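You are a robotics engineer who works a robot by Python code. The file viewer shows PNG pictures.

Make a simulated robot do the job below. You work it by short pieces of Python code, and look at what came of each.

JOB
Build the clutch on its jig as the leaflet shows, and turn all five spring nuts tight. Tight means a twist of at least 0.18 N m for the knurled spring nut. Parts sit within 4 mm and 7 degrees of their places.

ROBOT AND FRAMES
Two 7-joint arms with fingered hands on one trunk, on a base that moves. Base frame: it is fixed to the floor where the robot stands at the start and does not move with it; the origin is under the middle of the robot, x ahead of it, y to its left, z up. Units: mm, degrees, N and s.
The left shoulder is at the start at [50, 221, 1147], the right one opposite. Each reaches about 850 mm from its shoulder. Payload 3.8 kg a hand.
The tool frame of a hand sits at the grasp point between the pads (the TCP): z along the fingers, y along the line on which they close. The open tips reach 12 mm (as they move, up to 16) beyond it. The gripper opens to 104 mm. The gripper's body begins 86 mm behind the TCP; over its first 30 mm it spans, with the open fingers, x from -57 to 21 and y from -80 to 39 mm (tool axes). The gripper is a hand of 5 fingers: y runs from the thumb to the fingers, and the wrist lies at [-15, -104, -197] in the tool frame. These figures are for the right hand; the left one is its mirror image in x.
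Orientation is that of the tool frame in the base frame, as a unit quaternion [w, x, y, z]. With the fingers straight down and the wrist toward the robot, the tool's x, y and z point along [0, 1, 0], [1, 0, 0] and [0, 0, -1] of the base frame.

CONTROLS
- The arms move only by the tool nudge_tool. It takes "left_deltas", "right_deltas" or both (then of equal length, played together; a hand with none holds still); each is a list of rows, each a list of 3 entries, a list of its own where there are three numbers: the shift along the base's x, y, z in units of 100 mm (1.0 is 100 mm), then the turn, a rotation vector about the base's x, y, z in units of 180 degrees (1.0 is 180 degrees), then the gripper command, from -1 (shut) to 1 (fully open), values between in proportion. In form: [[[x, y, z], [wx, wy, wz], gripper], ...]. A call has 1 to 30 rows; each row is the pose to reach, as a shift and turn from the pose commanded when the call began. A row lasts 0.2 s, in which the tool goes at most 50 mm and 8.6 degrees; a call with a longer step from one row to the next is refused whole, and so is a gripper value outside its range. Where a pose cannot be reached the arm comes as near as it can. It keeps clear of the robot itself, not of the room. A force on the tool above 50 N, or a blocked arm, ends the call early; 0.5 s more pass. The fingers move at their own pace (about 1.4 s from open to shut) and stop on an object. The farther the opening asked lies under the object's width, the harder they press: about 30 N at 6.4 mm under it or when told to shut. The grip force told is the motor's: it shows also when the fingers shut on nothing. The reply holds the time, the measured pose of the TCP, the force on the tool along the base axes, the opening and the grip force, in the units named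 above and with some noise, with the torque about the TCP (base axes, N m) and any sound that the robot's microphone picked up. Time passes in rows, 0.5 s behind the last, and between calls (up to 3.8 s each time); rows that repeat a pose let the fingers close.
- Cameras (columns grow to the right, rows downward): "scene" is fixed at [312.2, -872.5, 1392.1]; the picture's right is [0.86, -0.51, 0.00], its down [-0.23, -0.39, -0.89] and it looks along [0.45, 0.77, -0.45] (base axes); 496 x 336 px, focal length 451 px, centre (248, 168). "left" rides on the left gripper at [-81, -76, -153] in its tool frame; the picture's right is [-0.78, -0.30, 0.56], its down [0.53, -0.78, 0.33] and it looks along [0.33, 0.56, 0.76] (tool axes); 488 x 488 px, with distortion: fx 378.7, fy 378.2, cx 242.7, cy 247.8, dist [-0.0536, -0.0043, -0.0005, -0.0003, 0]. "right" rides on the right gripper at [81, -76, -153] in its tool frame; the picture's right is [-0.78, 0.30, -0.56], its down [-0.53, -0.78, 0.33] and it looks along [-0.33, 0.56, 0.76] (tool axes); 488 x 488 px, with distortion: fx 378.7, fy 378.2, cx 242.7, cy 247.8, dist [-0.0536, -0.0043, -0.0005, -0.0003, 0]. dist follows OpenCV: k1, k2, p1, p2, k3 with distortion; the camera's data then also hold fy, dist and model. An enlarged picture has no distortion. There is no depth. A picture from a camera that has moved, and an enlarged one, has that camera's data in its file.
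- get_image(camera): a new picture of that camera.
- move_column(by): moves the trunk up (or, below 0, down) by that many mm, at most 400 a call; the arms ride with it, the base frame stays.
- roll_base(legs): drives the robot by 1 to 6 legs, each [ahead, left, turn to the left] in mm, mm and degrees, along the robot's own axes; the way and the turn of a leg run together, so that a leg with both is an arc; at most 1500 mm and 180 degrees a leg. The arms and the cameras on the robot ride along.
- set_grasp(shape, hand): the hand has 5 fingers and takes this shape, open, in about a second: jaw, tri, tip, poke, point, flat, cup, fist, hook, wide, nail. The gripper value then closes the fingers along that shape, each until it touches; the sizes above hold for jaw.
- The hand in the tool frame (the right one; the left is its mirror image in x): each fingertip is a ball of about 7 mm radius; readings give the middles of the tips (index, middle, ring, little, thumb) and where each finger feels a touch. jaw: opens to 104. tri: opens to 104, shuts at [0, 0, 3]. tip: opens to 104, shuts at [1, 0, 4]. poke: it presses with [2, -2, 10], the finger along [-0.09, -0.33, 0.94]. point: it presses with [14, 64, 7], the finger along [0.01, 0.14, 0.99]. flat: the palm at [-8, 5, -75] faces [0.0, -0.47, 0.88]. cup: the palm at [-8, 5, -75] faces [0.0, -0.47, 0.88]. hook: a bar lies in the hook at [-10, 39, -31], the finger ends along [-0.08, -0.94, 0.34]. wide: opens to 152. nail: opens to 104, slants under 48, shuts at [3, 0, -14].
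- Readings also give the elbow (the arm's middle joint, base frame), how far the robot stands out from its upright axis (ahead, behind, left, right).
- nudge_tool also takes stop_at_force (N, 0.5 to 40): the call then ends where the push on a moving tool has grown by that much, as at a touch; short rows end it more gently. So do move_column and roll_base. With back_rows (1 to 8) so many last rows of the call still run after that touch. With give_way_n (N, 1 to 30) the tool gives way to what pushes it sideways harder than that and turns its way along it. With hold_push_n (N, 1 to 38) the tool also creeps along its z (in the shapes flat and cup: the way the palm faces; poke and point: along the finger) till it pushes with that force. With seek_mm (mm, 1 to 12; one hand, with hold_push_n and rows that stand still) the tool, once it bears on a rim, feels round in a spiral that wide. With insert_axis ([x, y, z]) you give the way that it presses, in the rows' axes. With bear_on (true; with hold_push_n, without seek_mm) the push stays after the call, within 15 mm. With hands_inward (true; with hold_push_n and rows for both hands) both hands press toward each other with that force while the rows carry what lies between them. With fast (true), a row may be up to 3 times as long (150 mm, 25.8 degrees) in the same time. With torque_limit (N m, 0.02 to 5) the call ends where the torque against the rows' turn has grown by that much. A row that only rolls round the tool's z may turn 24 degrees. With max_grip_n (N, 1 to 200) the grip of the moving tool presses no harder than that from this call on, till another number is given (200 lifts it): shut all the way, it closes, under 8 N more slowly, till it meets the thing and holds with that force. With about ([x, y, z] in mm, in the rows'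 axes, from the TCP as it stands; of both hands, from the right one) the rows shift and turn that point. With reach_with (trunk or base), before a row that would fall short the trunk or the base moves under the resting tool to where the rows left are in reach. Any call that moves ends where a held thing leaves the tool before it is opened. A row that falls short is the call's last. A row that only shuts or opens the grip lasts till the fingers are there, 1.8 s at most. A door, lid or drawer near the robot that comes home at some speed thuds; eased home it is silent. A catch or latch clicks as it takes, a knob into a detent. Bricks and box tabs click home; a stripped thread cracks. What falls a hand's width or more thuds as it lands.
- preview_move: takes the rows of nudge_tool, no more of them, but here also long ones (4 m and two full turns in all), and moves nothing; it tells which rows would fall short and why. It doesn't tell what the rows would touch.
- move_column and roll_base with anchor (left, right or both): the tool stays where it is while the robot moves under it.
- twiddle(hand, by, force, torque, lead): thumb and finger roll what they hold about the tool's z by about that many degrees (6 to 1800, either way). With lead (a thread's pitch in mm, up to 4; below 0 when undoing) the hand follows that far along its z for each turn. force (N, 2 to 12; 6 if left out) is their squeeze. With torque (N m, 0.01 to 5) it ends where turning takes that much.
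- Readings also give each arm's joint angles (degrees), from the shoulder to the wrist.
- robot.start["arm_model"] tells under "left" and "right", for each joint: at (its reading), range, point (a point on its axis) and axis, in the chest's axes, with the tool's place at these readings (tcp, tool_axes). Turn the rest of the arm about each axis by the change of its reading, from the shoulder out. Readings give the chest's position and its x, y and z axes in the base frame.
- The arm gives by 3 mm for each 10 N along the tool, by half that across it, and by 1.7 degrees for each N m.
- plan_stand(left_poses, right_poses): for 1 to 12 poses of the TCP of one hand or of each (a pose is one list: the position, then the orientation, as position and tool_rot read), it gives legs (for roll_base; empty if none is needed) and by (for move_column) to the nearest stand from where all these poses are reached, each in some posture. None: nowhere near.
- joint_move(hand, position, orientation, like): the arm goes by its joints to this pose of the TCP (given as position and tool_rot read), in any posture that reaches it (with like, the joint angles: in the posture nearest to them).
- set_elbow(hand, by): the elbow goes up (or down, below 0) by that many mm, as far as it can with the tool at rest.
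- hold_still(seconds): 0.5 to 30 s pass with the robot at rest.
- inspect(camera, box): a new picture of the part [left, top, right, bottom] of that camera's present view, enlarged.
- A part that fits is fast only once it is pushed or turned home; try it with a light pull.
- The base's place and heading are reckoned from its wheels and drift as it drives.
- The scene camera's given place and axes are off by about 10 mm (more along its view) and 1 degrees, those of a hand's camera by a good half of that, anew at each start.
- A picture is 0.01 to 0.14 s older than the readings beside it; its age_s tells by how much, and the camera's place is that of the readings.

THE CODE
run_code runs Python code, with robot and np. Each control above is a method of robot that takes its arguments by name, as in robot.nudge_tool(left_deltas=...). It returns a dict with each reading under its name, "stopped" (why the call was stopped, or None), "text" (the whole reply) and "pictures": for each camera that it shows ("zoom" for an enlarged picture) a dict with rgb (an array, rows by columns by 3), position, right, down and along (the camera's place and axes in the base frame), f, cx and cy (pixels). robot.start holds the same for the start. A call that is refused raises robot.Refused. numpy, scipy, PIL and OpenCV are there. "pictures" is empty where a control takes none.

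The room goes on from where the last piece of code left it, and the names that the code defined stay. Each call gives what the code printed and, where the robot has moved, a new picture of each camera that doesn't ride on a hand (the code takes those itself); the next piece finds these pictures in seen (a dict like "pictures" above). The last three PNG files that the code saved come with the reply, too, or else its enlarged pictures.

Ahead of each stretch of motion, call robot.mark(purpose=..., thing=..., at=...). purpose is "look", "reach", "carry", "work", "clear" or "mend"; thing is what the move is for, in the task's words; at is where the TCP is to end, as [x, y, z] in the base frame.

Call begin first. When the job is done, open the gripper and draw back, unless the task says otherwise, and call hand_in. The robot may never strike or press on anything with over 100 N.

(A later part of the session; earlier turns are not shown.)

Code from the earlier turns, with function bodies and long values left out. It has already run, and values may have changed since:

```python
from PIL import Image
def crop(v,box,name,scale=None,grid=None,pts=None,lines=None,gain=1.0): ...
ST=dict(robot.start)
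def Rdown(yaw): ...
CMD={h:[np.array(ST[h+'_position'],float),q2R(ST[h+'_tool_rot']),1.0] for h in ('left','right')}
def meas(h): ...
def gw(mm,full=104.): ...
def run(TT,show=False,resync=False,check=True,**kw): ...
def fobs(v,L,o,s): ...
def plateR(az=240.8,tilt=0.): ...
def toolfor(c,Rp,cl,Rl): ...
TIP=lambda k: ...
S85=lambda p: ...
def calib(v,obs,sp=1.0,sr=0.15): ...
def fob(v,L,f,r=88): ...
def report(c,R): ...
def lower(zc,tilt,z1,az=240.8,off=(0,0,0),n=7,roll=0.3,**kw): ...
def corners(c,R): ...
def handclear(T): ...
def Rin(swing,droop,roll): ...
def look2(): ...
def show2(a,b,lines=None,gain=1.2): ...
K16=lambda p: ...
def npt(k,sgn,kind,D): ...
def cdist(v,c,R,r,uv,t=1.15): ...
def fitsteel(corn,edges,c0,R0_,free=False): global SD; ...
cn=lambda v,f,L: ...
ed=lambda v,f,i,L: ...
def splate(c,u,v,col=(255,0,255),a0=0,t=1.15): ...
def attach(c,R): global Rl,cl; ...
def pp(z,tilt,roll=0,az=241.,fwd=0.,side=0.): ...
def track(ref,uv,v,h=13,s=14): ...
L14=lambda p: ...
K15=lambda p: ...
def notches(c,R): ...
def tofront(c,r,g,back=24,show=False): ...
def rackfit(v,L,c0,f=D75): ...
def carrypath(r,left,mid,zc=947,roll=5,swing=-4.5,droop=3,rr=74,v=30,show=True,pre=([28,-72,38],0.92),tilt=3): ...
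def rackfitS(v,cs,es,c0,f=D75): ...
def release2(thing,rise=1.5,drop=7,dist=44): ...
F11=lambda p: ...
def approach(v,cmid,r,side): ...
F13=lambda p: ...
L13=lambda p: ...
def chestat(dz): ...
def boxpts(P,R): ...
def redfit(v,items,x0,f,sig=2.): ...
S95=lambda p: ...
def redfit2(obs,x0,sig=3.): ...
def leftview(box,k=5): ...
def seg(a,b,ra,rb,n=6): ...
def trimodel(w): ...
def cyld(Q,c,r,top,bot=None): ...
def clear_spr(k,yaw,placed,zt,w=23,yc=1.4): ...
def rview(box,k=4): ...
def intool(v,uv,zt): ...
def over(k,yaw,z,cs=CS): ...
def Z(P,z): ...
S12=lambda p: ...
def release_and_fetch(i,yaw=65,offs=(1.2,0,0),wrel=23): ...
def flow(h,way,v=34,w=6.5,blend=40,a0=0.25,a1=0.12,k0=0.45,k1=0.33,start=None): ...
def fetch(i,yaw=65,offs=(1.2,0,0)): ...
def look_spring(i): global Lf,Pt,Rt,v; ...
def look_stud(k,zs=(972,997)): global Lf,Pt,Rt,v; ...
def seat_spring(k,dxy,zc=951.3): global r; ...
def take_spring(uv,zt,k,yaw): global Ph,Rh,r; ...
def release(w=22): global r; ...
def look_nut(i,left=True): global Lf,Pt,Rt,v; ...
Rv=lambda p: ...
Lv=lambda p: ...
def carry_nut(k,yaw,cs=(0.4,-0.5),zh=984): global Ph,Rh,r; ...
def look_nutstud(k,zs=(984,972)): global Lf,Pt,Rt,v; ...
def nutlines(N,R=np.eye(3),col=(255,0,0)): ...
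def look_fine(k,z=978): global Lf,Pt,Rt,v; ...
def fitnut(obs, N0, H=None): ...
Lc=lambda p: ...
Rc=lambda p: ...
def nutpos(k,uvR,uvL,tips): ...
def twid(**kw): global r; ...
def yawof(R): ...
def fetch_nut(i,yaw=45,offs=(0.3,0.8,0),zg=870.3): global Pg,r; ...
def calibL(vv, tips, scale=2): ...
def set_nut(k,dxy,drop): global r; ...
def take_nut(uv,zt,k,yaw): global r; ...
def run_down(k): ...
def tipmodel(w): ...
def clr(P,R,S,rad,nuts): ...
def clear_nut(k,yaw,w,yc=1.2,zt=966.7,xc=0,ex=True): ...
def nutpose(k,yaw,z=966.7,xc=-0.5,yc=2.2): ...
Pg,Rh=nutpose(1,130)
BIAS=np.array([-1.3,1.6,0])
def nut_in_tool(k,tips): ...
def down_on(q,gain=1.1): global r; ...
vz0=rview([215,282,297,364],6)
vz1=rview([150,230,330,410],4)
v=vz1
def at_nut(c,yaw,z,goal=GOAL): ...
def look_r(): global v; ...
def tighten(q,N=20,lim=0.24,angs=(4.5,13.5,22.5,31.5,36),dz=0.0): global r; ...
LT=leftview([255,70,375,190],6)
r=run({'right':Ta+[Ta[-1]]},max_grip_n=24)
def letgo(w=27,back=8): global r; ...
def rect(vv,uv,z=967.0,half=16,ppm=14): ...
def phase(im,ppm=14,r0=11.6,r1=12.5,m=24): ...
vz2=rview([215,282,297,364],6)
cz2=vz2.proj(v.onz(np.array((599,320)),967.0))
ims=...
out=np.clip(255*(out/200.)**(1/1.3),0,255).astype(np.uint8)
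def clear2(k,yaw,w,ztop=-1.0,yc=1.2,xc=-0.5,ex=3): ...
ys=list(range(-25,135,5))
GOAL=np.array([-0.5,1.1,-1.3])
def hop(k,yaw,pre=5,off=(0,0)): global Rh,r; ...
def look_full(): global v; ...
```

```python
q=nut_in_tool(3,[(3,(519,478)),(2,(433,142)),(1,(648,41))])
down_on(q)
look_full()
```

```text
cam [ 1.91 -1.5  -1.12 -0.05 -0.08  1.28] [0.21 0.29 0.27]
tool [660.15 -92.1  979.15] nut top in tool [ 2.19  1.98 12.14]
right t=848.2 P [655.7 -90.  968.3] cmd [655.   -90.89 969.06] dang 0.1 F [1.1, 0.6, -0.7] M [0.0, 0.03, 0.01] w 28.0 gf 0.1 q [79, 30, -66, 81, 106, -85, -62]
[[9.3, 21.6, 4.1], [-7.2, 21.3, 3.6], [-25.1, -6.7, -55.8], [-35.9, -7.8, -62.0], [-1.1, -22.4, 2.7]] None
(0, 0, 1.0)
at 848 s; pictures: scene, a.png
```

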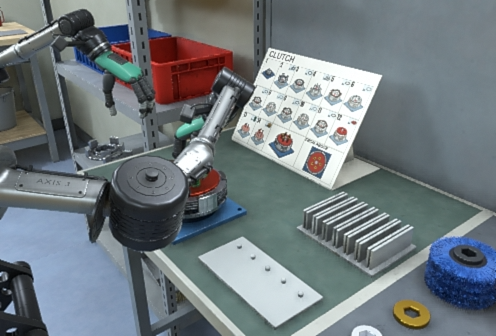

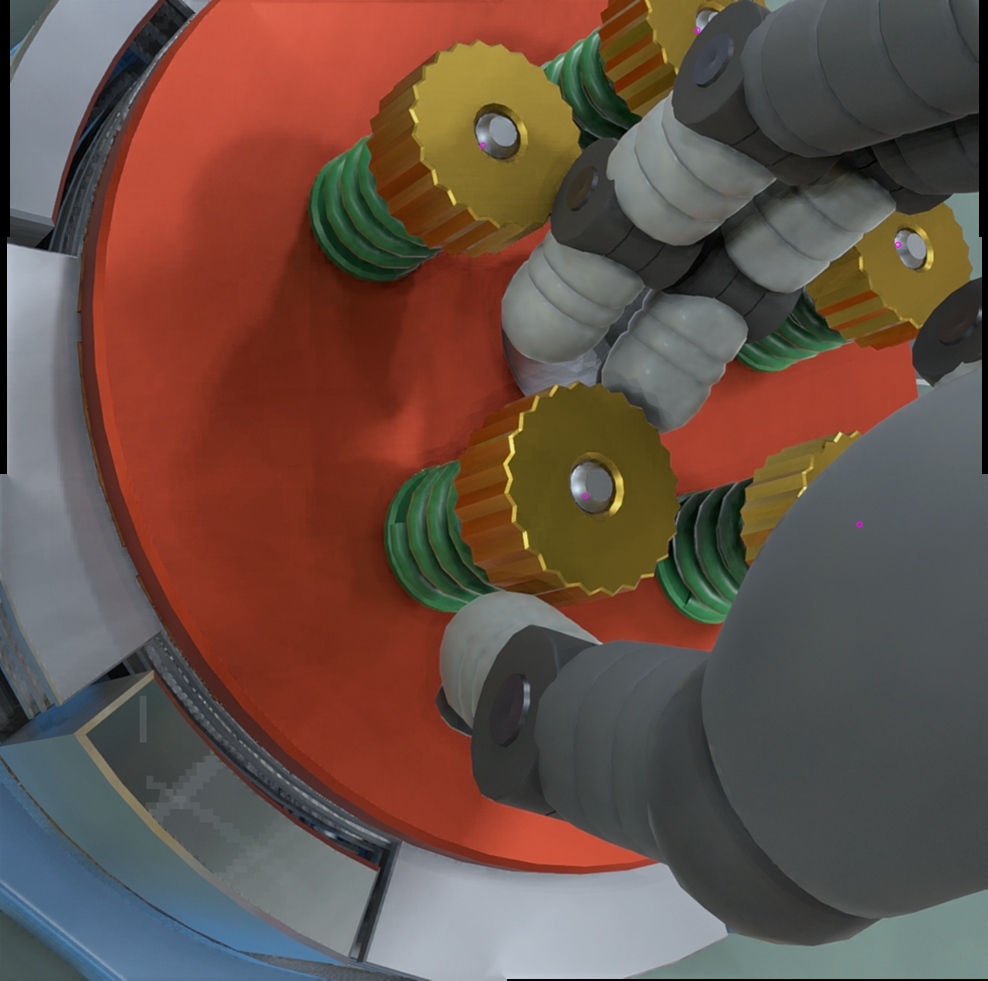

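```python
q=nut_in_tool(3,[(3,(598,482)),(2,(502,129)),(0,(915,245))])
def snap(k):
    vz=rview([215,282,297,364],6); vz.d=v.d.copy(); c=vz.proj(Z(TIP(k),967.0))
    return rect(vz,c,half=14,ppm=17),rect(vz,c,half=5,ppm=47.6)
SN={3:[snap(3)]}
ANG=(4.5,13.5,22.5,30,33,33)
def windback(yaw,w=28):
    global r
    P1,R0,g0=CMD['right']; y0=yawof(R0); n=max(2,int(np.ceil((yaw+3-y0-4)/8)))
    ys=[y0+4]+list(np.linspace(y0+4,yaw+3,n+1)[1:])+[yaw+1,yaw]
    r=run({'right':[(P1,Rdown(y),gw(w)) for y in ys]}); print(ST['right_fingertips'],r.get('right_touch'))
tighten(q,N=24,lim=0.27,angs=ANG)
mz=ST['right_moment'][2]
if mz<0.215: windback(110)
else: letgo(27,10)
look_full()
```

```text
cam [ 2.58 -2.36 -2.3   0.02 -0.07  1.31] [0.1  0.18 0.32]
tool [656.62 -91.56 965.45] nut top in tool [-0.9   0.15 -1.55]
  > right_touch: [[6.5, 11.1, 2.8], [-7.9, 12.5, 4.1], -, -, [-2.4, -11.3, 2.1]]
right t=851.5 P [655.3 -89.7 968.7] cmd [655.7  -91.65 969.06] dang 0.6 F [-3.9, 2.1, -0.5] M [0.02, 0.02, 0.22] w 16.0 gf 23.9 q [78, 41, -68, 98, 92, -67, -25]
[[8.8, 14.4, 3.6], [-9.9, 17.4, 4.2], [-24.8, -4.4, -65.1], [-37.3, -6.3, -69.5], [-3.0, -15.5, 2.5]] [[6.5, 11.1, 2.8], [-7.9, 12.5, 4.1], None, None, [-2.4, -11.3, 2.1]]
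turned 32.40205394336036 Mz 0.22 chest [161.6, -51.0, 1176.7]
  > right_touch: [[4.8, 13.0, 3.6], -, -, -, -]
right t=853.2 P [655.7 -90.6 969.7] cmd [655.7  -91.65 969.06] dang 0.2 F [-0.7, 0.7, -0.5] M [0.02, 0.0, 0.0] w 23.5 gf 0.0 q [78, 38, -67, 94, 98, -72, -37]
[[9.1, 18.0, 3.9], [-9.6, 19.4, 4.0], [-24.8, -4.4, -65.1], [-37.3, -6.3, -69.5], [0.1, -20.5, 1.7]] [[4.8, 13.0, 3.6], None, None, None, None]
(0, 0, 1.0)
at 853 s; pictures: scene, a.png
```

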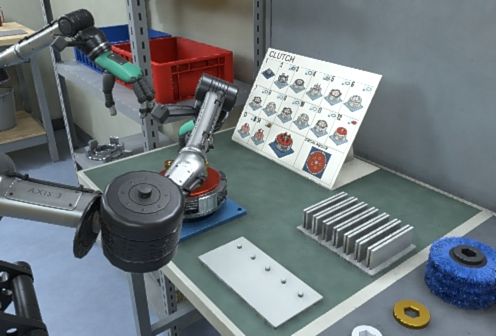

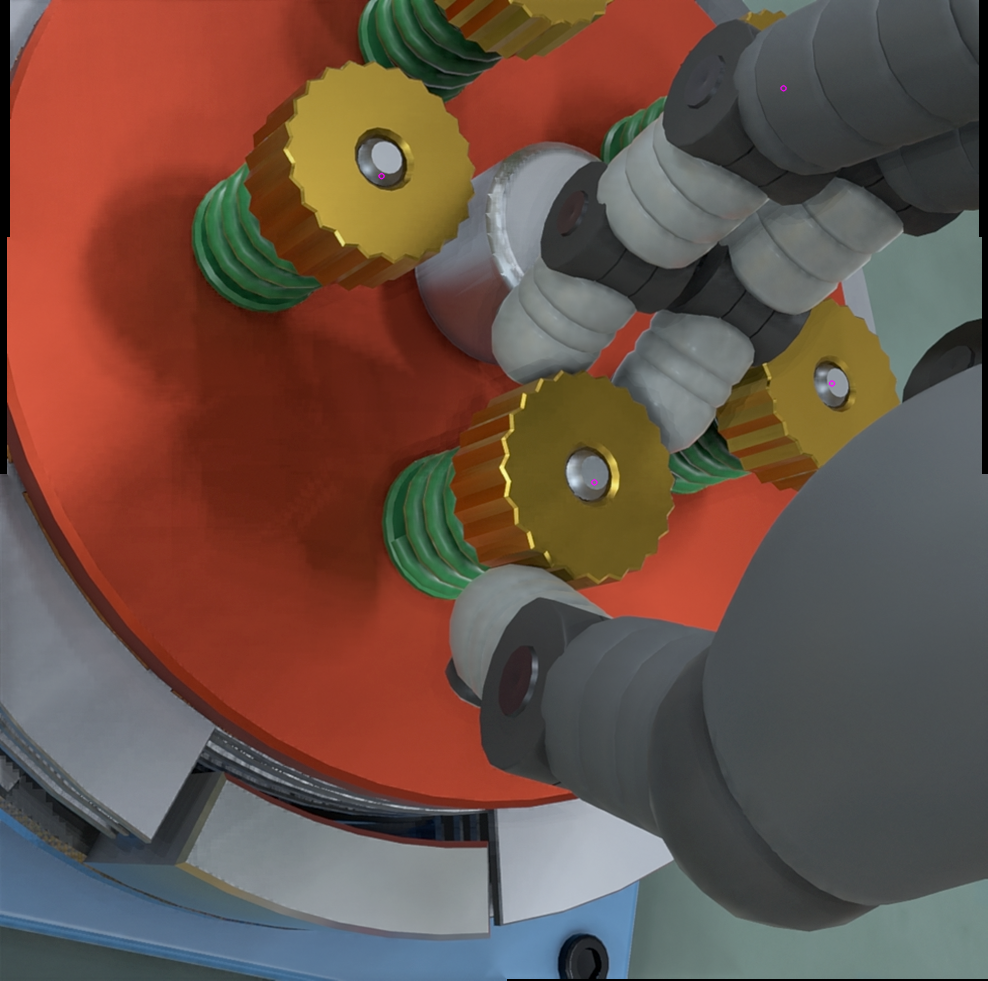

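```python
print(CMD['right'][0], yawof(CMD['right'][1]), CMD['right'][2], gw(27), gw(28.5))
print(ST['right_fingertips'], ST.get('right_opening'))
for k in range(5): print(k, TIP(k))
print(GOAL,BIAS)
```

```text
[655.7  -91.65 969.06] 87.0 -0.4807692307692307 -0.4807692307692307 -0.45192307692307687
[[9.1, 18.0, 3.9], [-9.6, 19.4, 4.0], [-24.8, -4.4, -65.1], [-37.3, -6.3, -69.5], [0.1, -20.5, 1.7]] None
0 [671.82 -18.16 967.3 ]
1 [627.48 -23.61 967.3 ]
2 [618.96 -67.46 967.3 ]
3 [658.03 -89.12 967.3 ]
4 [690.71 -58.65 967.3 ]
[-0.5  1.1 -1.3] [-1.3  1.6  0. ]
at 853 s; pictures: none, as the robot has not moved
```

```python
hop(2,38)
```

```text
[(0, 976), (0, 986), (5, 994), (11, 994), (17, 994), (23, 994), (29, 994), (35, 994), (40, 994), (44, 992), (44, 987), (44, 982)]
right t=856.1 P [618.6 -67.6 982.7] cmd [617.39 -68.05 982.5 ] dang 0.2 F [0.3, -0.3, 0.2] M [-0.03, -0.02, 0.01] w 26.6 gf 0.0 q [81, 42, -72, 119, 61, -72, 38]
[[8.1, 20.4, 4.0], [-8.2, 20.5, 4.3], [-24.8, -7.3, -56.0], [-35.7, -8.9, -62.1], [0.0, -21.9, 3.4]] None
(0, 0, 1.0)
at 856 s; pictures: scene, a.png
```

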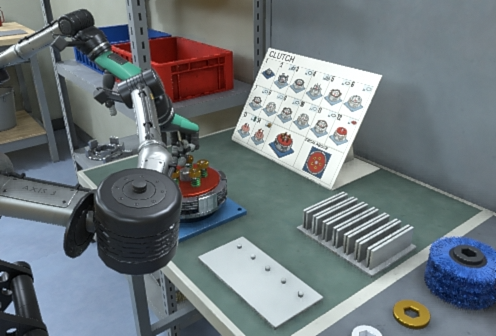

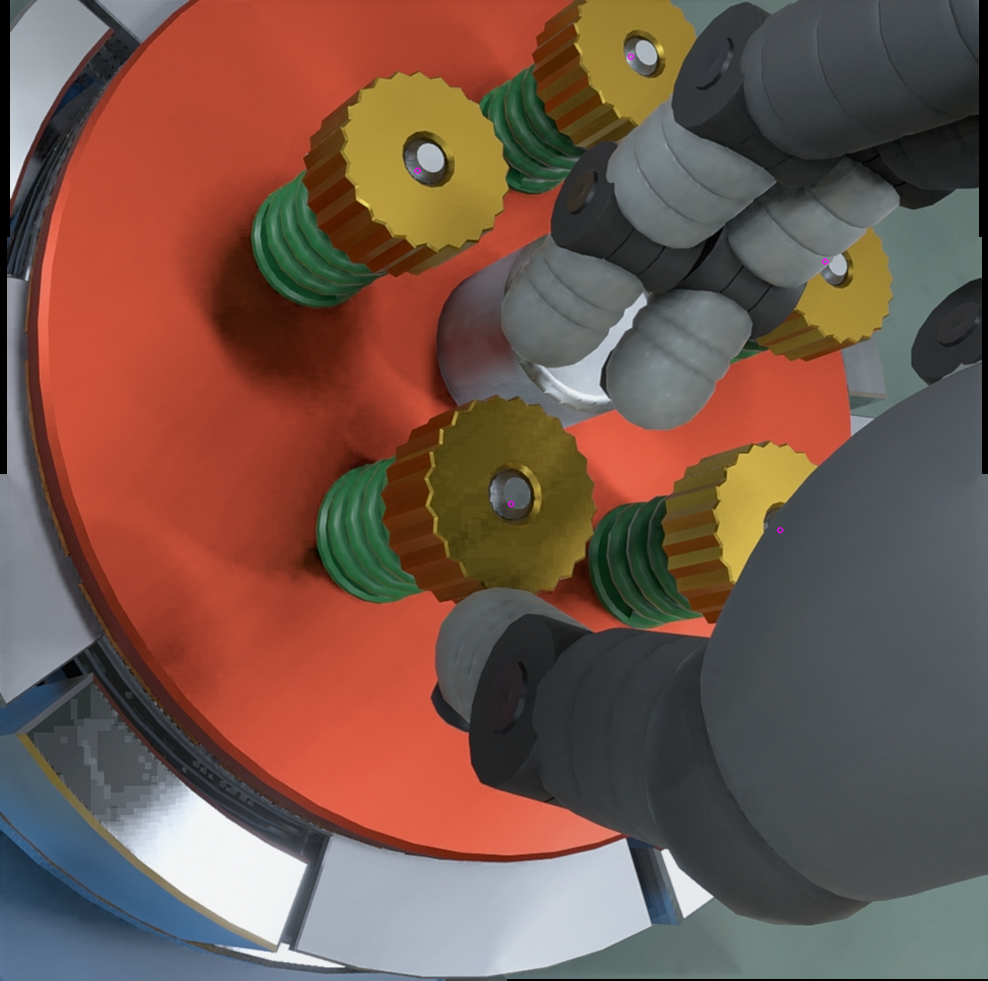

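```python
q=nut_in_tool(2,[(2,(514,494)),(1,(430,157)),(0,(645,52)),(4,(838,265))])
down_on(q); look_full()
```

```text
cam [-0.15 -3.78 -2.22 -0.05 -0.01  1.57] [0.19 0.21 0.12 0.31]
tool [618.5  -68.83 979.21] nut top in tool [ 2.08 -0.32 12.2 ]
right t=857.5 P [615.4 -66.8 968. ] cmd [614.42 -66.78 969.  ] dang 0.4 F [0.2, 0.5, 0.6] M [0.03, -0.01, 0.0] w 26.6 gf 0.1 q [79, 42, -73, 120, 59, -71, 38]
[[8.1, 20.4, 4.0], [-8.2, 20.5, 4.3], [-24.8, -7.3, -56.0], [-35.7, -8.9, -62.1], [0.0, -21.9, 3.4]] None
(0, 0, 1.0)
at 858 s; pictures: scene, a.png
```

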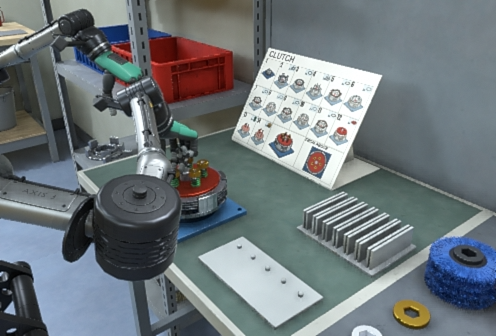

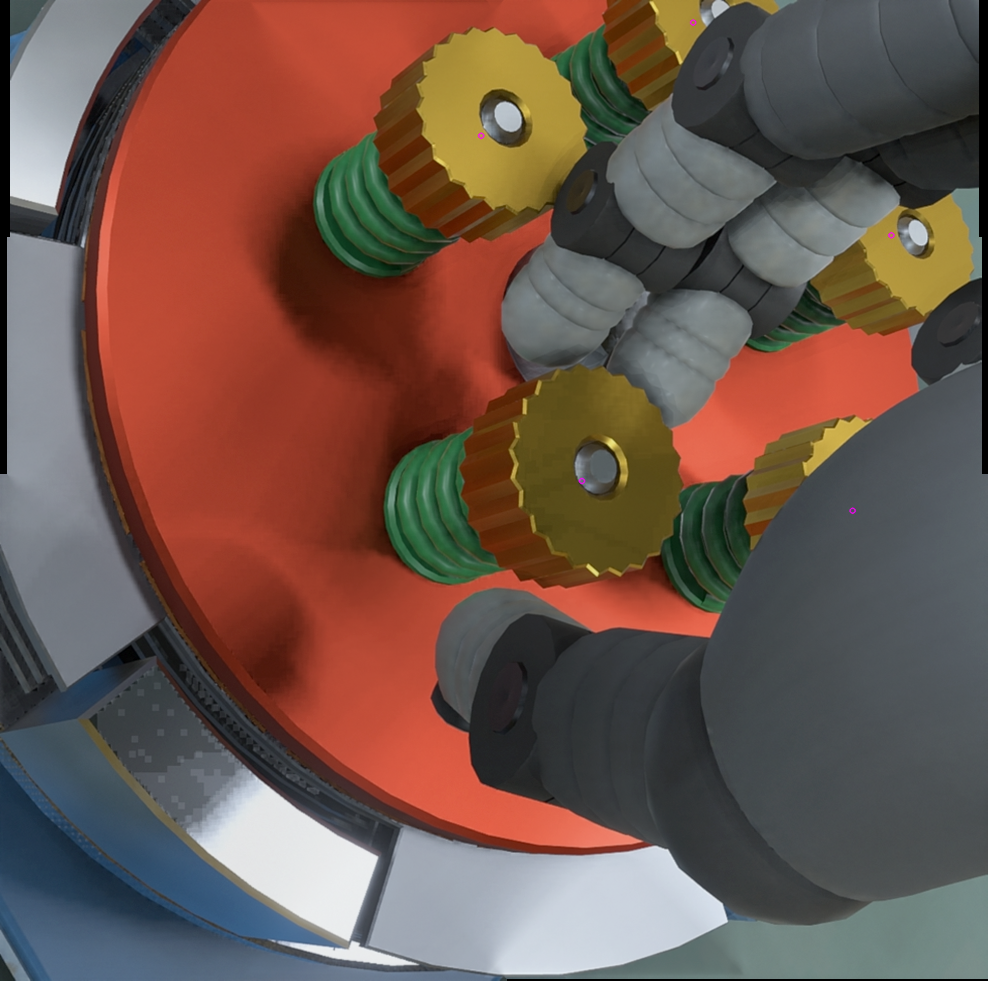

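```python
q=nut_in_tool(2,[(2,(600,467)),(1,(507,117)),(4,(916,233))])
print(q-GOAL, ANG)
SN[2]=[snap(2)]
```

```text
cam [-1.23 -3.04 -3.6  -0.1   0.01  1.36] [0.2  0.19 0.19]
tool [614.6  -68.25 965.8 ] nut top in tool [-0.86  2.26 -1.21]
[-0.36  1.16  0.09] (4.5, 13.5, 22.5, 30, 33, 33)
at 858 s; pictures: 2856_zoom.png, 2857_zoom.png, 2858_zoom.png
```

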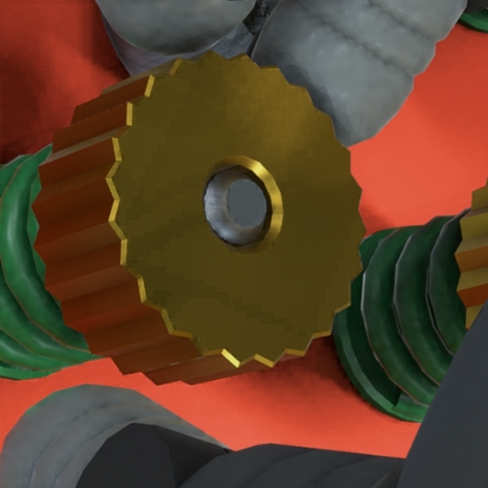

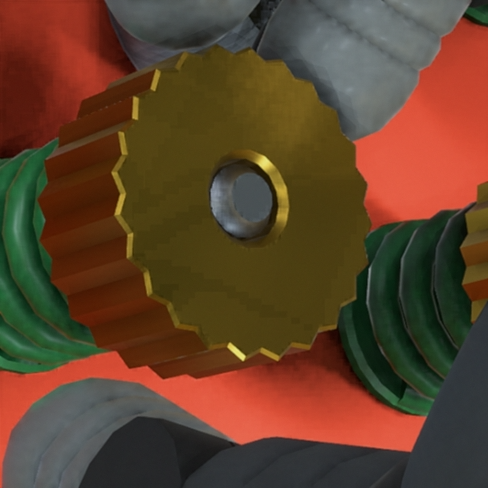

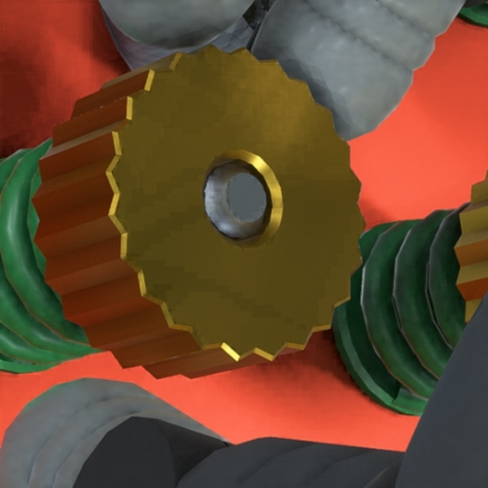

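```python
tighten(q,N=24,lim=0.27,angs=ANG)
```

```text
> right_touch: [[7.3, 10.6, 3.9], [-7.1, 13.6, 4.1], -, -, [-1.4, -10.1, 1.7]]
right t=860.8 P [615.1 -64.9 969.3] cmd [615.55 -66.35 969.  ] dang 0.3 F [0.1, 4.9, 0.0] M [0.02, -0.07, 0.2] w 15.5 gf 23.9 q [80, 34, -76, 121, 45, -93, 75]
[[9.6, 13.7, 4.0], [-9.0, 17.6, 4.3], [-25.3, -3.6, -65.8], [-36.4, -4.8, -70.9], [-0.8, -14.7, 1.9]] [[7.3, 10.6, 3.9], [-7.1, 13.6, 4.1], None, None, [-1.4, -10.1, 1.7]]
turned 32.73232916296662 Mz 0.2 chest [161.7, -50.6, 1177.2]
at 861 s; pictures: scene
```

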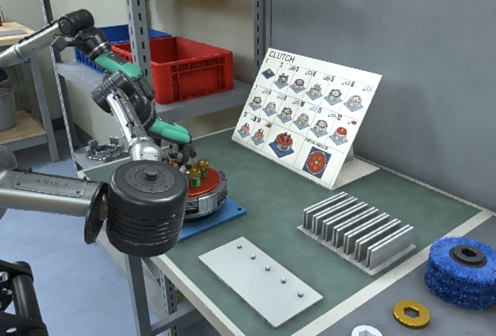

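```python
windback(38)
look_full()
SN[2].append(snap(2))
```

```text
> right_touch: [[15.0, 27.9, -1.7], -, -, -, -]
right t=863.0 P [616.1 -65.7 968.1] cmd [615.55 -66.35 969.  ] dang 0.4 F [1.2, -2.1, 0.1] M [0.05, 0.03, -0.05] w 31.1 gf 0.0 q [80, 42, -74, 120, 59, -70, 39]
[[6.9, 20.9, 3.3], [-8.6, 21.5, 4.2], [-25.0, -6.5, -55.8], [-35.8, -7.8, -62.5], [0.2, -21.6, 1.8]] [[15.0, 27.9, -1.7], None, None, None, None]
(0, 0, 1.0)
Traceback (most recent call last):
  File "code312", line 3, in <module>
    SN[2].append(snap(2))
                 ~~~~^^^
  File "code305", line 3, in snap
    vz=rview([215,282,297,364],6); vz.d=v.d.copy(); c=vz.proj(Z(TIP(k),967.0))
                                        ^^^
AttributeError: 'View' object has no attribute 'd'
at 863 s; pictures: scene, a.png
```

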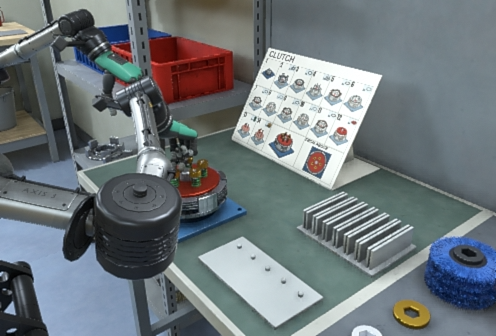

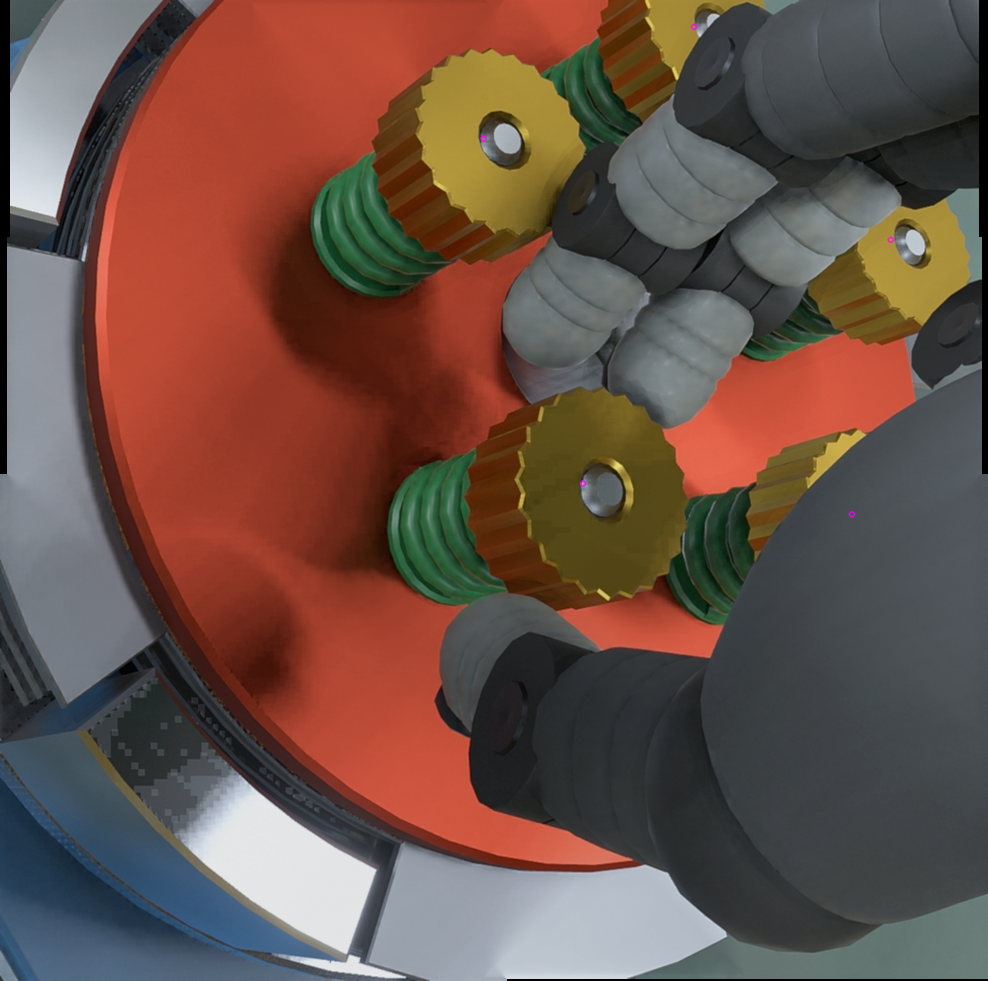

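```python
q=nut_in_tool(2,[(2,(605,490)),(1,(506,139)),(4,(914,244))])
print(q-GOAL)
SN[2].append(snap(2))
from PIL import Image
a=[np.asarray(s[0]) for s in SN[2]]; b=[np.asarray(s[1]) for s in SN[2]]
print(a[0].shape,b[0].shape)
im=np.vstack([np.hstack(a),np.hstack([x[:a[0].shape[0],:a[0].shape[1]] for x in b])])
Image.fromarray(im.astype(np.uint8)).save('b.png')
```

```text
cam [-0.1   1.37 -3.51 -0.05  0.03  0.22] [0.14 0.12 0.08]
tool [615.14 -65.54 966.12] nut top in tool [-2.59  0.19 -0.86]
[-2.09 -0.91  0.44]
(476, 476, 3) (476, 476, 3)
at 863 s; pictures: b.png
```

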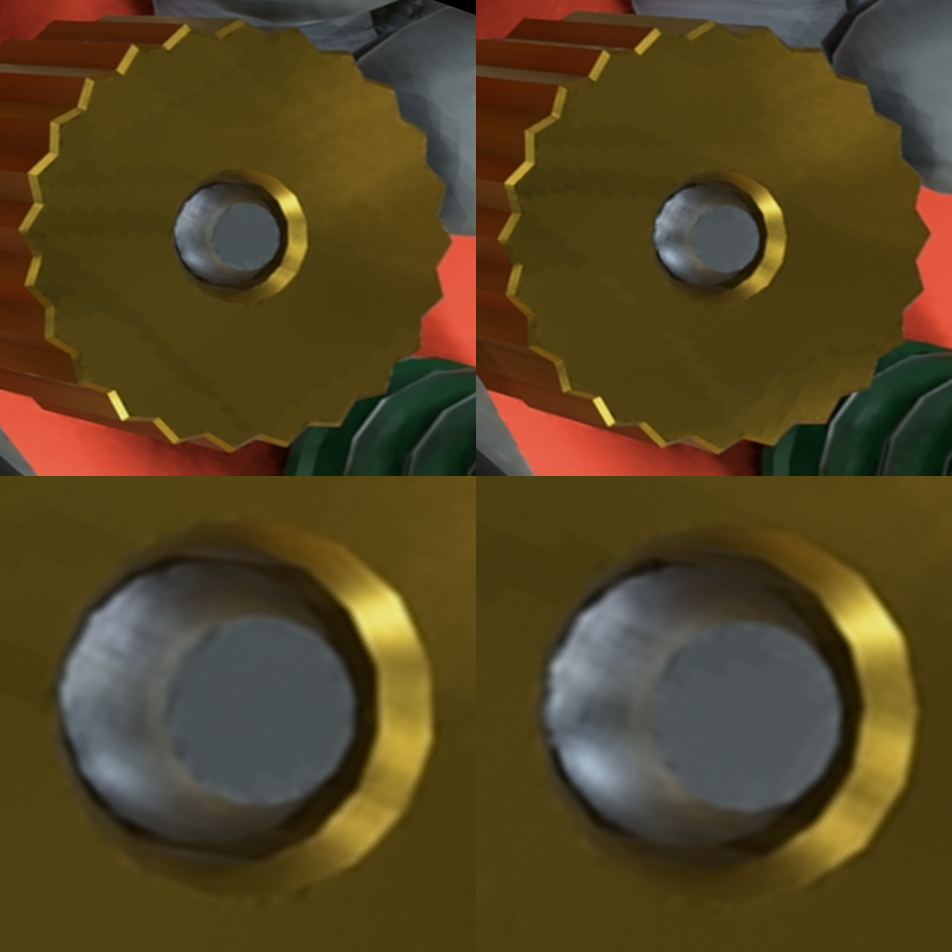

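```python
tighten(GOAL+0.25*(q-GOAL),N=25,lim=0.30,angs=ANG)
```

```text
> right_touch: [-, [-9.3, 9.7, 5.1], -, -, [6.6, 1.0, 0.5]]
right t=866.3 P [619.6 -60.5 970.4] cmd [615.69 -66.91 969.  ] dang 0.6 F [8.8, 14.5, 0.7] M [0.02, -0.04, 0.13] w 9.4 gf 25.4 q [81, 33, -76, 120, 44, -92, 75]
[[7.9, 7.7, 2.1], [-10.1, 13.6, 3.4], [-25.0, -3.6, -66.5], [-36.9, -4.9, -70.3], [10.2, 2.8, -3.6]] [None, [-9.3, 9.7, 5.1], None, None, [6.6, 1.0, 0.5]]
turned 32.73376099765997 Mz 0.13 chest [163.7, -48.8, 1177.1]
at 866 s; pictures: scene
```

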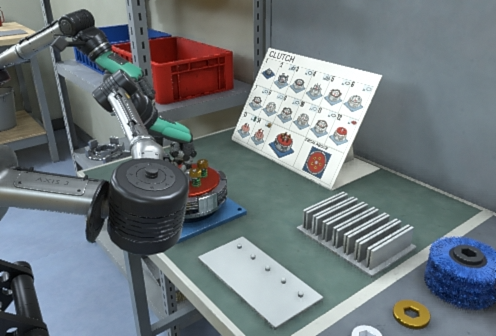

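```python
P1,R0,g0=CMD['right']; Pm,Rm=meas('right'); y0=yawof(R0)
Pc=np.array([615.55,-66.6,969.0])
robot.mark(purpose='mend',thing='spring nut',at=[float(x) for x in Pc])
Pa=Z(Pm,969.3)
T=[(Pa,R0,gw(14)),(Pa,R0,gw(22)),(0.5*(Pa+Pc),Rdown(y0+4),gw(27)),(Pc,Rdown(y0+11),gw(28)),(Pc,Rdown(y0+19),gw(28)),(Pc,Rdown(y0+26),gw(28)),(Pc,Rdown(35),gw(28)),(Pc,Rdown(33.5),gw(28)),(Pc,Rdown(32),gw(28))]
r=run({'right':T}); print(ST['right_fingertips'],r.get('right_touch'))
look_full()
```

```text
right t=869.0 P [615.3 -68.  968. ] cmd [615.55 -66.6  969.  ] dang 0.3 F [0.2, -0.3, 0.0] M [0.01, 0.01, 0.02] w 28.1 gf 0.0 q [79, 41, -74, 120, 55, -74, 46]
[[9.6, 21.1, 3.9], [-8.6, 21.3, 4.0], [-24.5, -7.3, -54.9], [-36.4, -8.8, -61.5], [0.1, -22.1, 2.7]] None
(0, 0, 1.0)
at 869 s; pictures: scene, a.png
```

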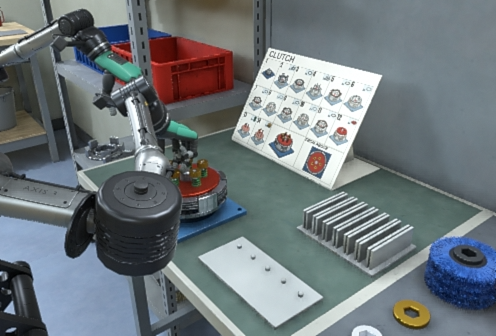

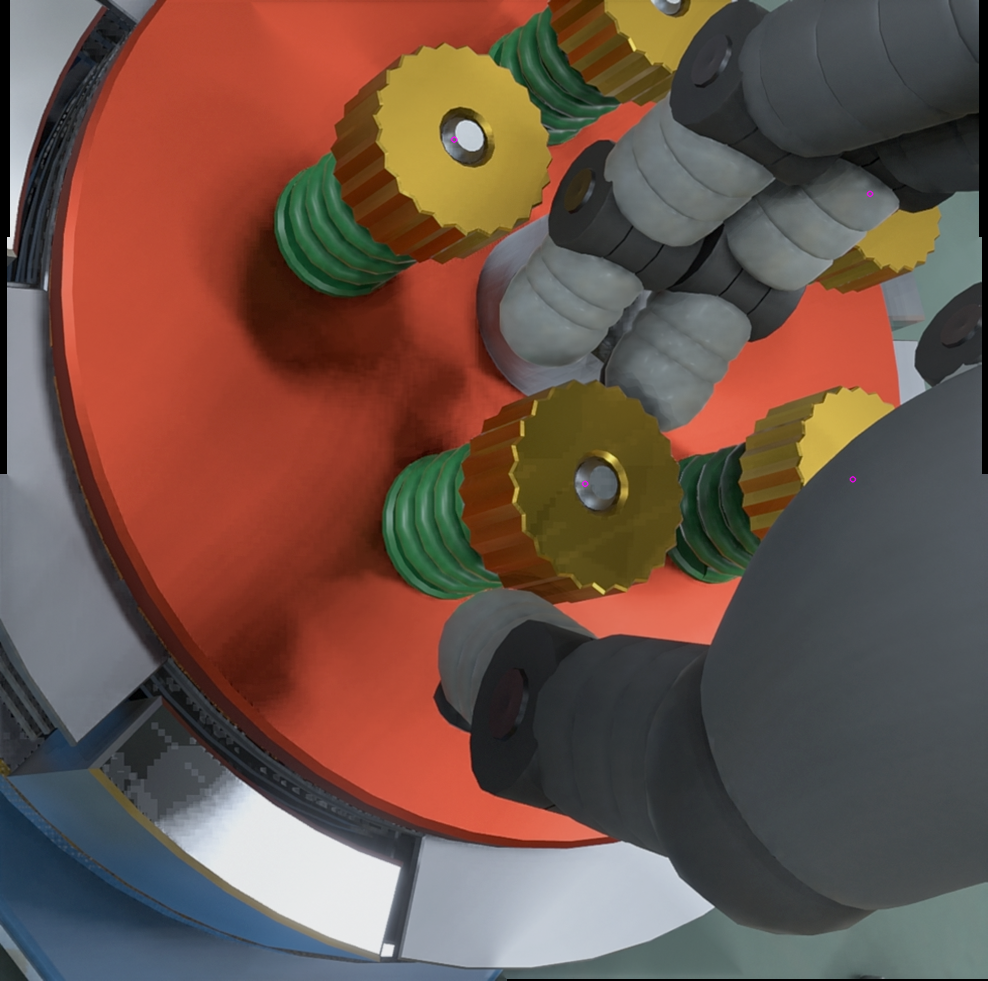

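```python
q=nut_in_tool(2,[(2,(600,484)),(1,(469,135))])
print(q-GOAL)
SN[2].append(snap(2))
a=[np.asarray(s[0]) for s in SN[2]]; b=[np.asarray(s[1]) for s in SN[2]]
im=np.vstack([np.hstack(a),np.hstack(b)])
Image.fromarray(im.astype(np.uint8)).save('b.png')
```

```text
cam [-0.01  0.61 -2.75 -0.05  0.02  0.07] [0.1 0.1]
tool [616.36 -66.37 965.07] nut top in tool [-1.02 -0.   -1.93]
[-0.52 -1.1  -0.63]
at 869 s; pictures: b.png
```

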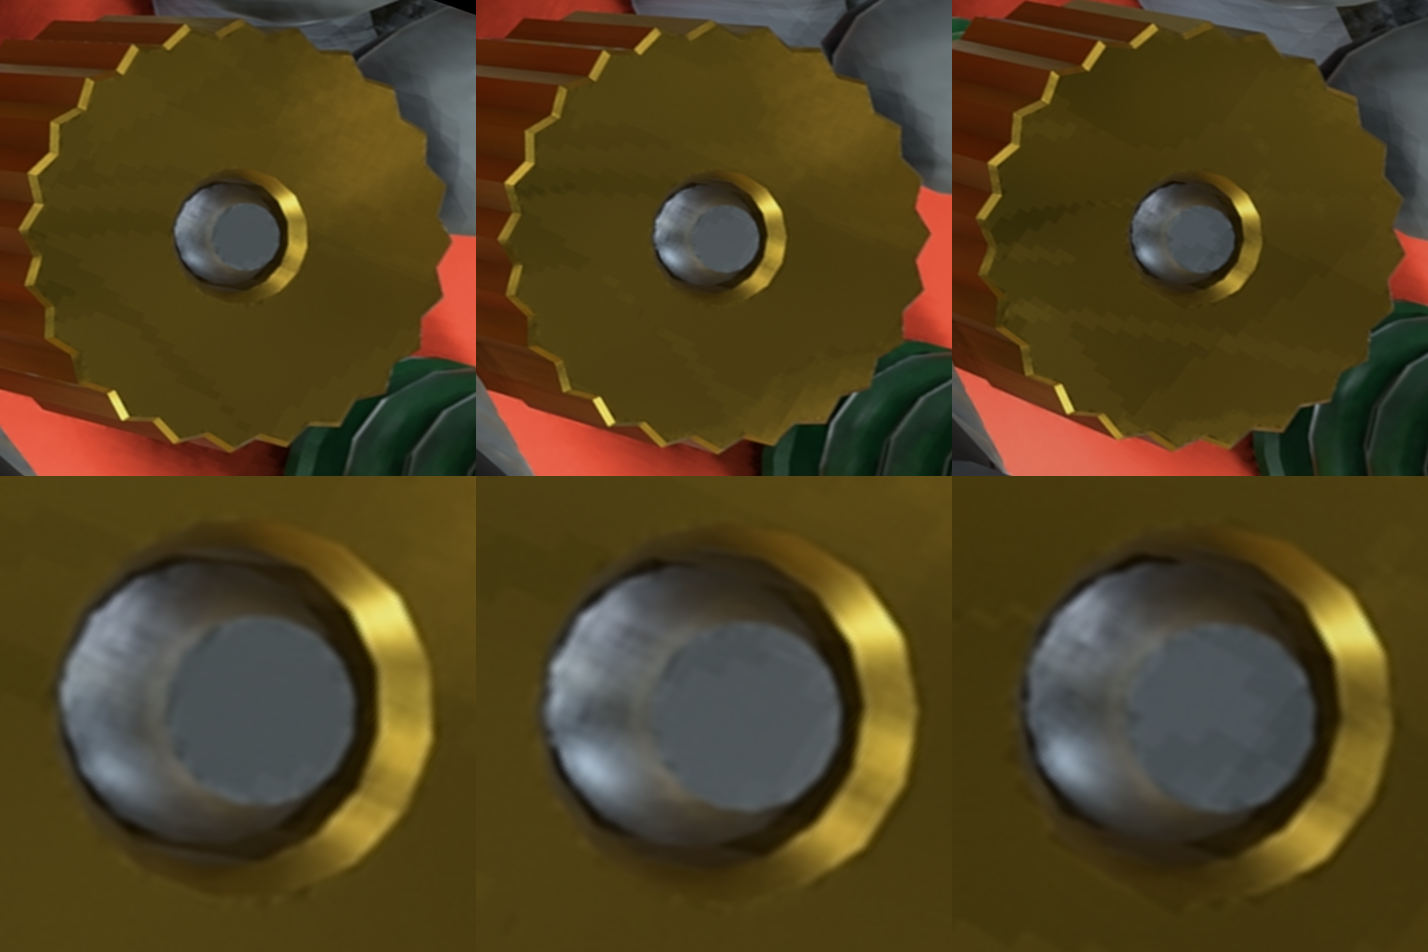

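```python
import cv2
from scipy import ndimage as ndi, optimize as opt
def edge_r(img,ppm,r0,r1,ths,mode):
    g=np.asarray(img).astype(float); c=(g.shape[0]-1)/2
    Y=(g[...,0]+g[...,1])/2-(g[...,2] if mode=='y' else 0)
    rs=np.arange(r0,r1,0.25/ppm); out=[]
    for t in np.radians(ths):
        p=ndi.map_coordinates(ndi.gaussian_filter(Y,1.5),[c-rs*ppm*np.sin(t),c+rs*ppm*np.cos(t)],order=1) if False else ndi.map_coordinates(Y,[c-rs*ppm*np.sin(t),c+rs*ppm*np.cos(t)],order=1)
        d=-ndi.gaussian_filter1d(p,8,order=1); j=np.argmax(d); out.append(rs[j])
    return np.array(out)
ths=np.arange(-62,62,1.0)
import matplotlib
```

```text
Traceback (most recent call last):
  File "code317", line 12, in <module>
    import matplotlib
ModuleNotFoundError: No module named 'matplotlib'
at 869 s; pictures: none, as the robot has not moved
```

```python
def phase16(img,n=16):
    rr=edge_r(img,47.6,3.55,4.6,ths,'y'); t=np.radians(ths)
    A=np.c_[np.ones_like(t),np.cos(t),np.sin(t),np.cos(2*t),np.sin(2*t),np.cos(n*t),np.sin(n*t)]
    w=np.ones_like(t)
    for it in range(5):
        x=np.linalg.lstsq(A*w[:,None],rr*w,rcond=None)[0]; e=rr-A@x; w=1/np.sqrt(1+(e/0.03)**2)
    return (np.degrees(np.arctan2(x[-1],x[-2]))/n)%(360/n), np.hypot(x[-1],x[-2]), np.median(np.abs(e))
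for s in SN[2]: print([np.round(phase16(s[1],n),3) for n in (14,16,18,20)])
more=[snap(2) for i in range(3)]
for s in more: print(np.round(phase16(s[1]),3))
```

```text
[array([15.23,  0.01,  0.01]), array([14.06,  0.02,  0.01]), array([13.43,  0.01,  0.01]), array([1.63, 0.01, 0.01])]
[array([3.31, 0.  , 0.02]), array([1.12, 0.02, 0.01]), array([0.64, 0.02, 0.01]), array([16.04,  0.  ,  0.02])]
[array([6.42, 0.01, 0.02]), array([17.93,  0.02,  0.01]), array([15.95,  0.03,  0.01]), array([13.74,  0.  ,  0.02])]
[18.18  0.02  0.02]
[18.07  0.02  0.01]
[18.22  0.02  0.01]
at 869 s; pictures: 2914_zoom.png, 2915_zoom.png, 2916_zoom.png
```

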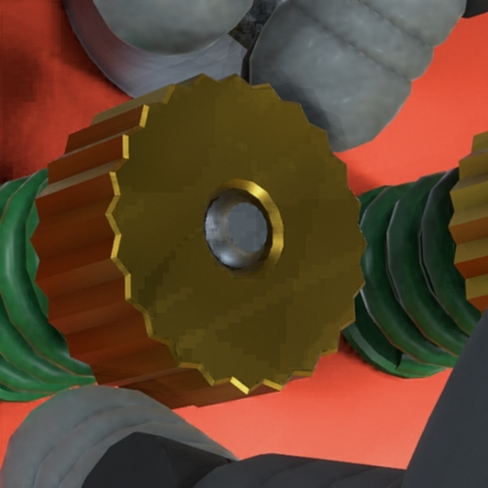

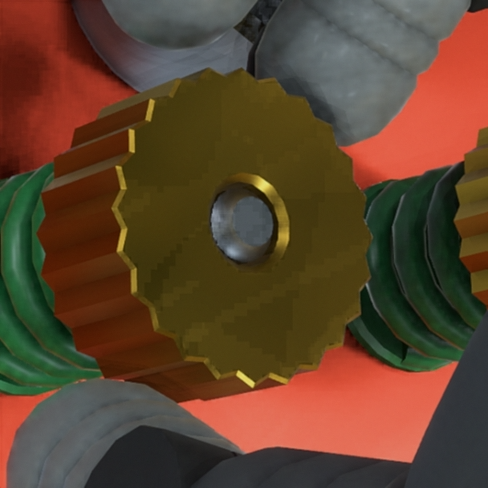

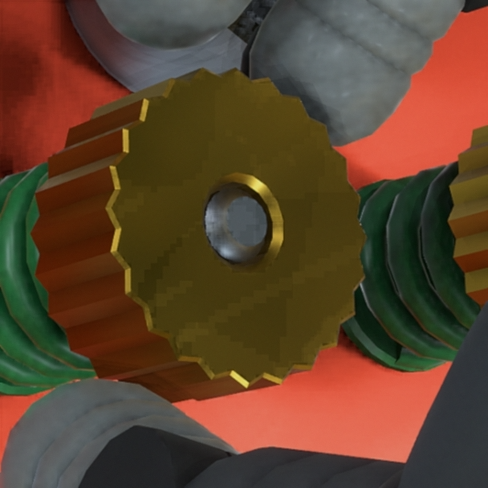

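```python
r1=robot.inspect(camera='scene',box=[262,112,345,195])
r2=robot.inspect(camera='scene',box=[228,45,388,195])
```

```text
at 869 s; pictures: 2917_zoom.png, 2918_zoom.png
```

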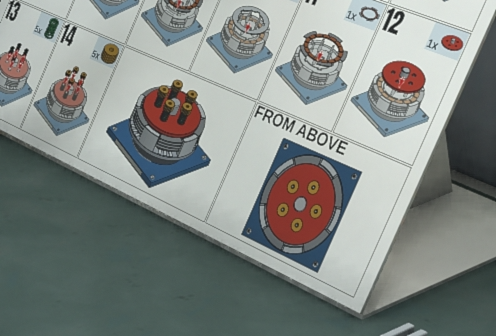

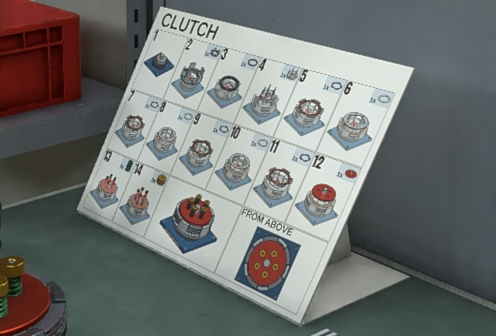

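```python
hop(4,22)
```

```text
[(0, 975), (0, 984), (7, 993), (22, 994), (36, 994), (51, 994), (63, 994), (72, 992), (73, 986), (73, 982)]
right t=871.4 P [689.7 -58.3 980.8] cmd [689.04 -58.79 982.5 ] dang 0.4 F [-0.3, 0.4, 0.4] M [0.01, -0.01, -0.02] w 28.7 gf 0.1 q [84, 32, -74, 104, 54, -76, 49]
[[9.6, 21.1, 3.9], [-8.6, 21.3, 4.0], [-24.5, -7.3, -54.9], [-36.4, -8.8, -61.5], [0.1, -22.1, 2.7]] None
(0, 0, 1.0)
at 871 s; pictures: scene, a.png
```

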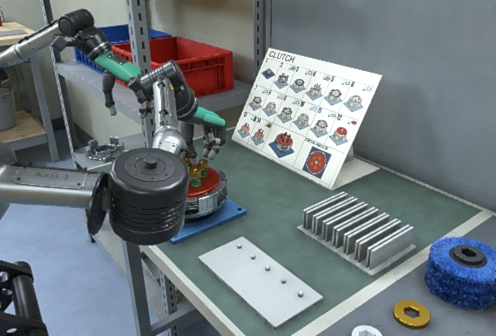

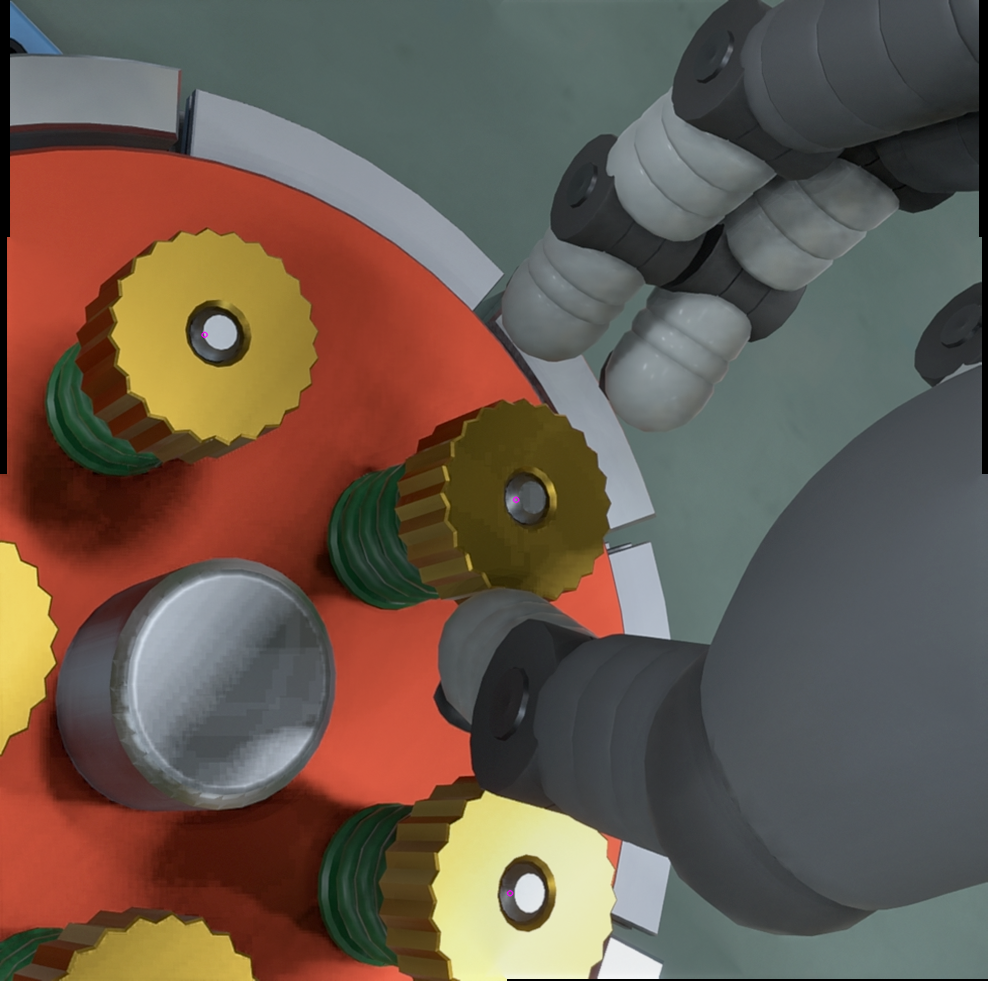

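```python
q=nut_in_tool(4,[(4,(530,498)),(0,(221,332)),(3,(529,892))])
print(q-GOAL)
down_on(q); look_full()
```

```text
cam [-1.13  0.95 -1.6   0.03 -0.05 -0.05] [0.23 0.06 0.15]
tool [688.55 -58.13 978.68] nut top in tool [ 0.04  0.24 11.68]
[ 0.54 -0.86 12.98]
right t=872.8 P [687.5 -58.7 970.4] cmd [687.93 -58.59 969.52] dang 0.2 F [-0.4, 0.2, 0.2] M [0.02, -0.02, -0.03] w 28.7 gf 0.0 q [82, 33, -75, 105, 53, -75, 49]
[[9.6, 21.1, 3.9], [-8.6, 21.3, 4.0], [-24.5, -7.3, -54.9], [-36.4, -8.8, -61.5], [0.1, -22.1, 2.7]] None
(0, 0, 1.0)
at 873 s; pictures: scene, a.png
```

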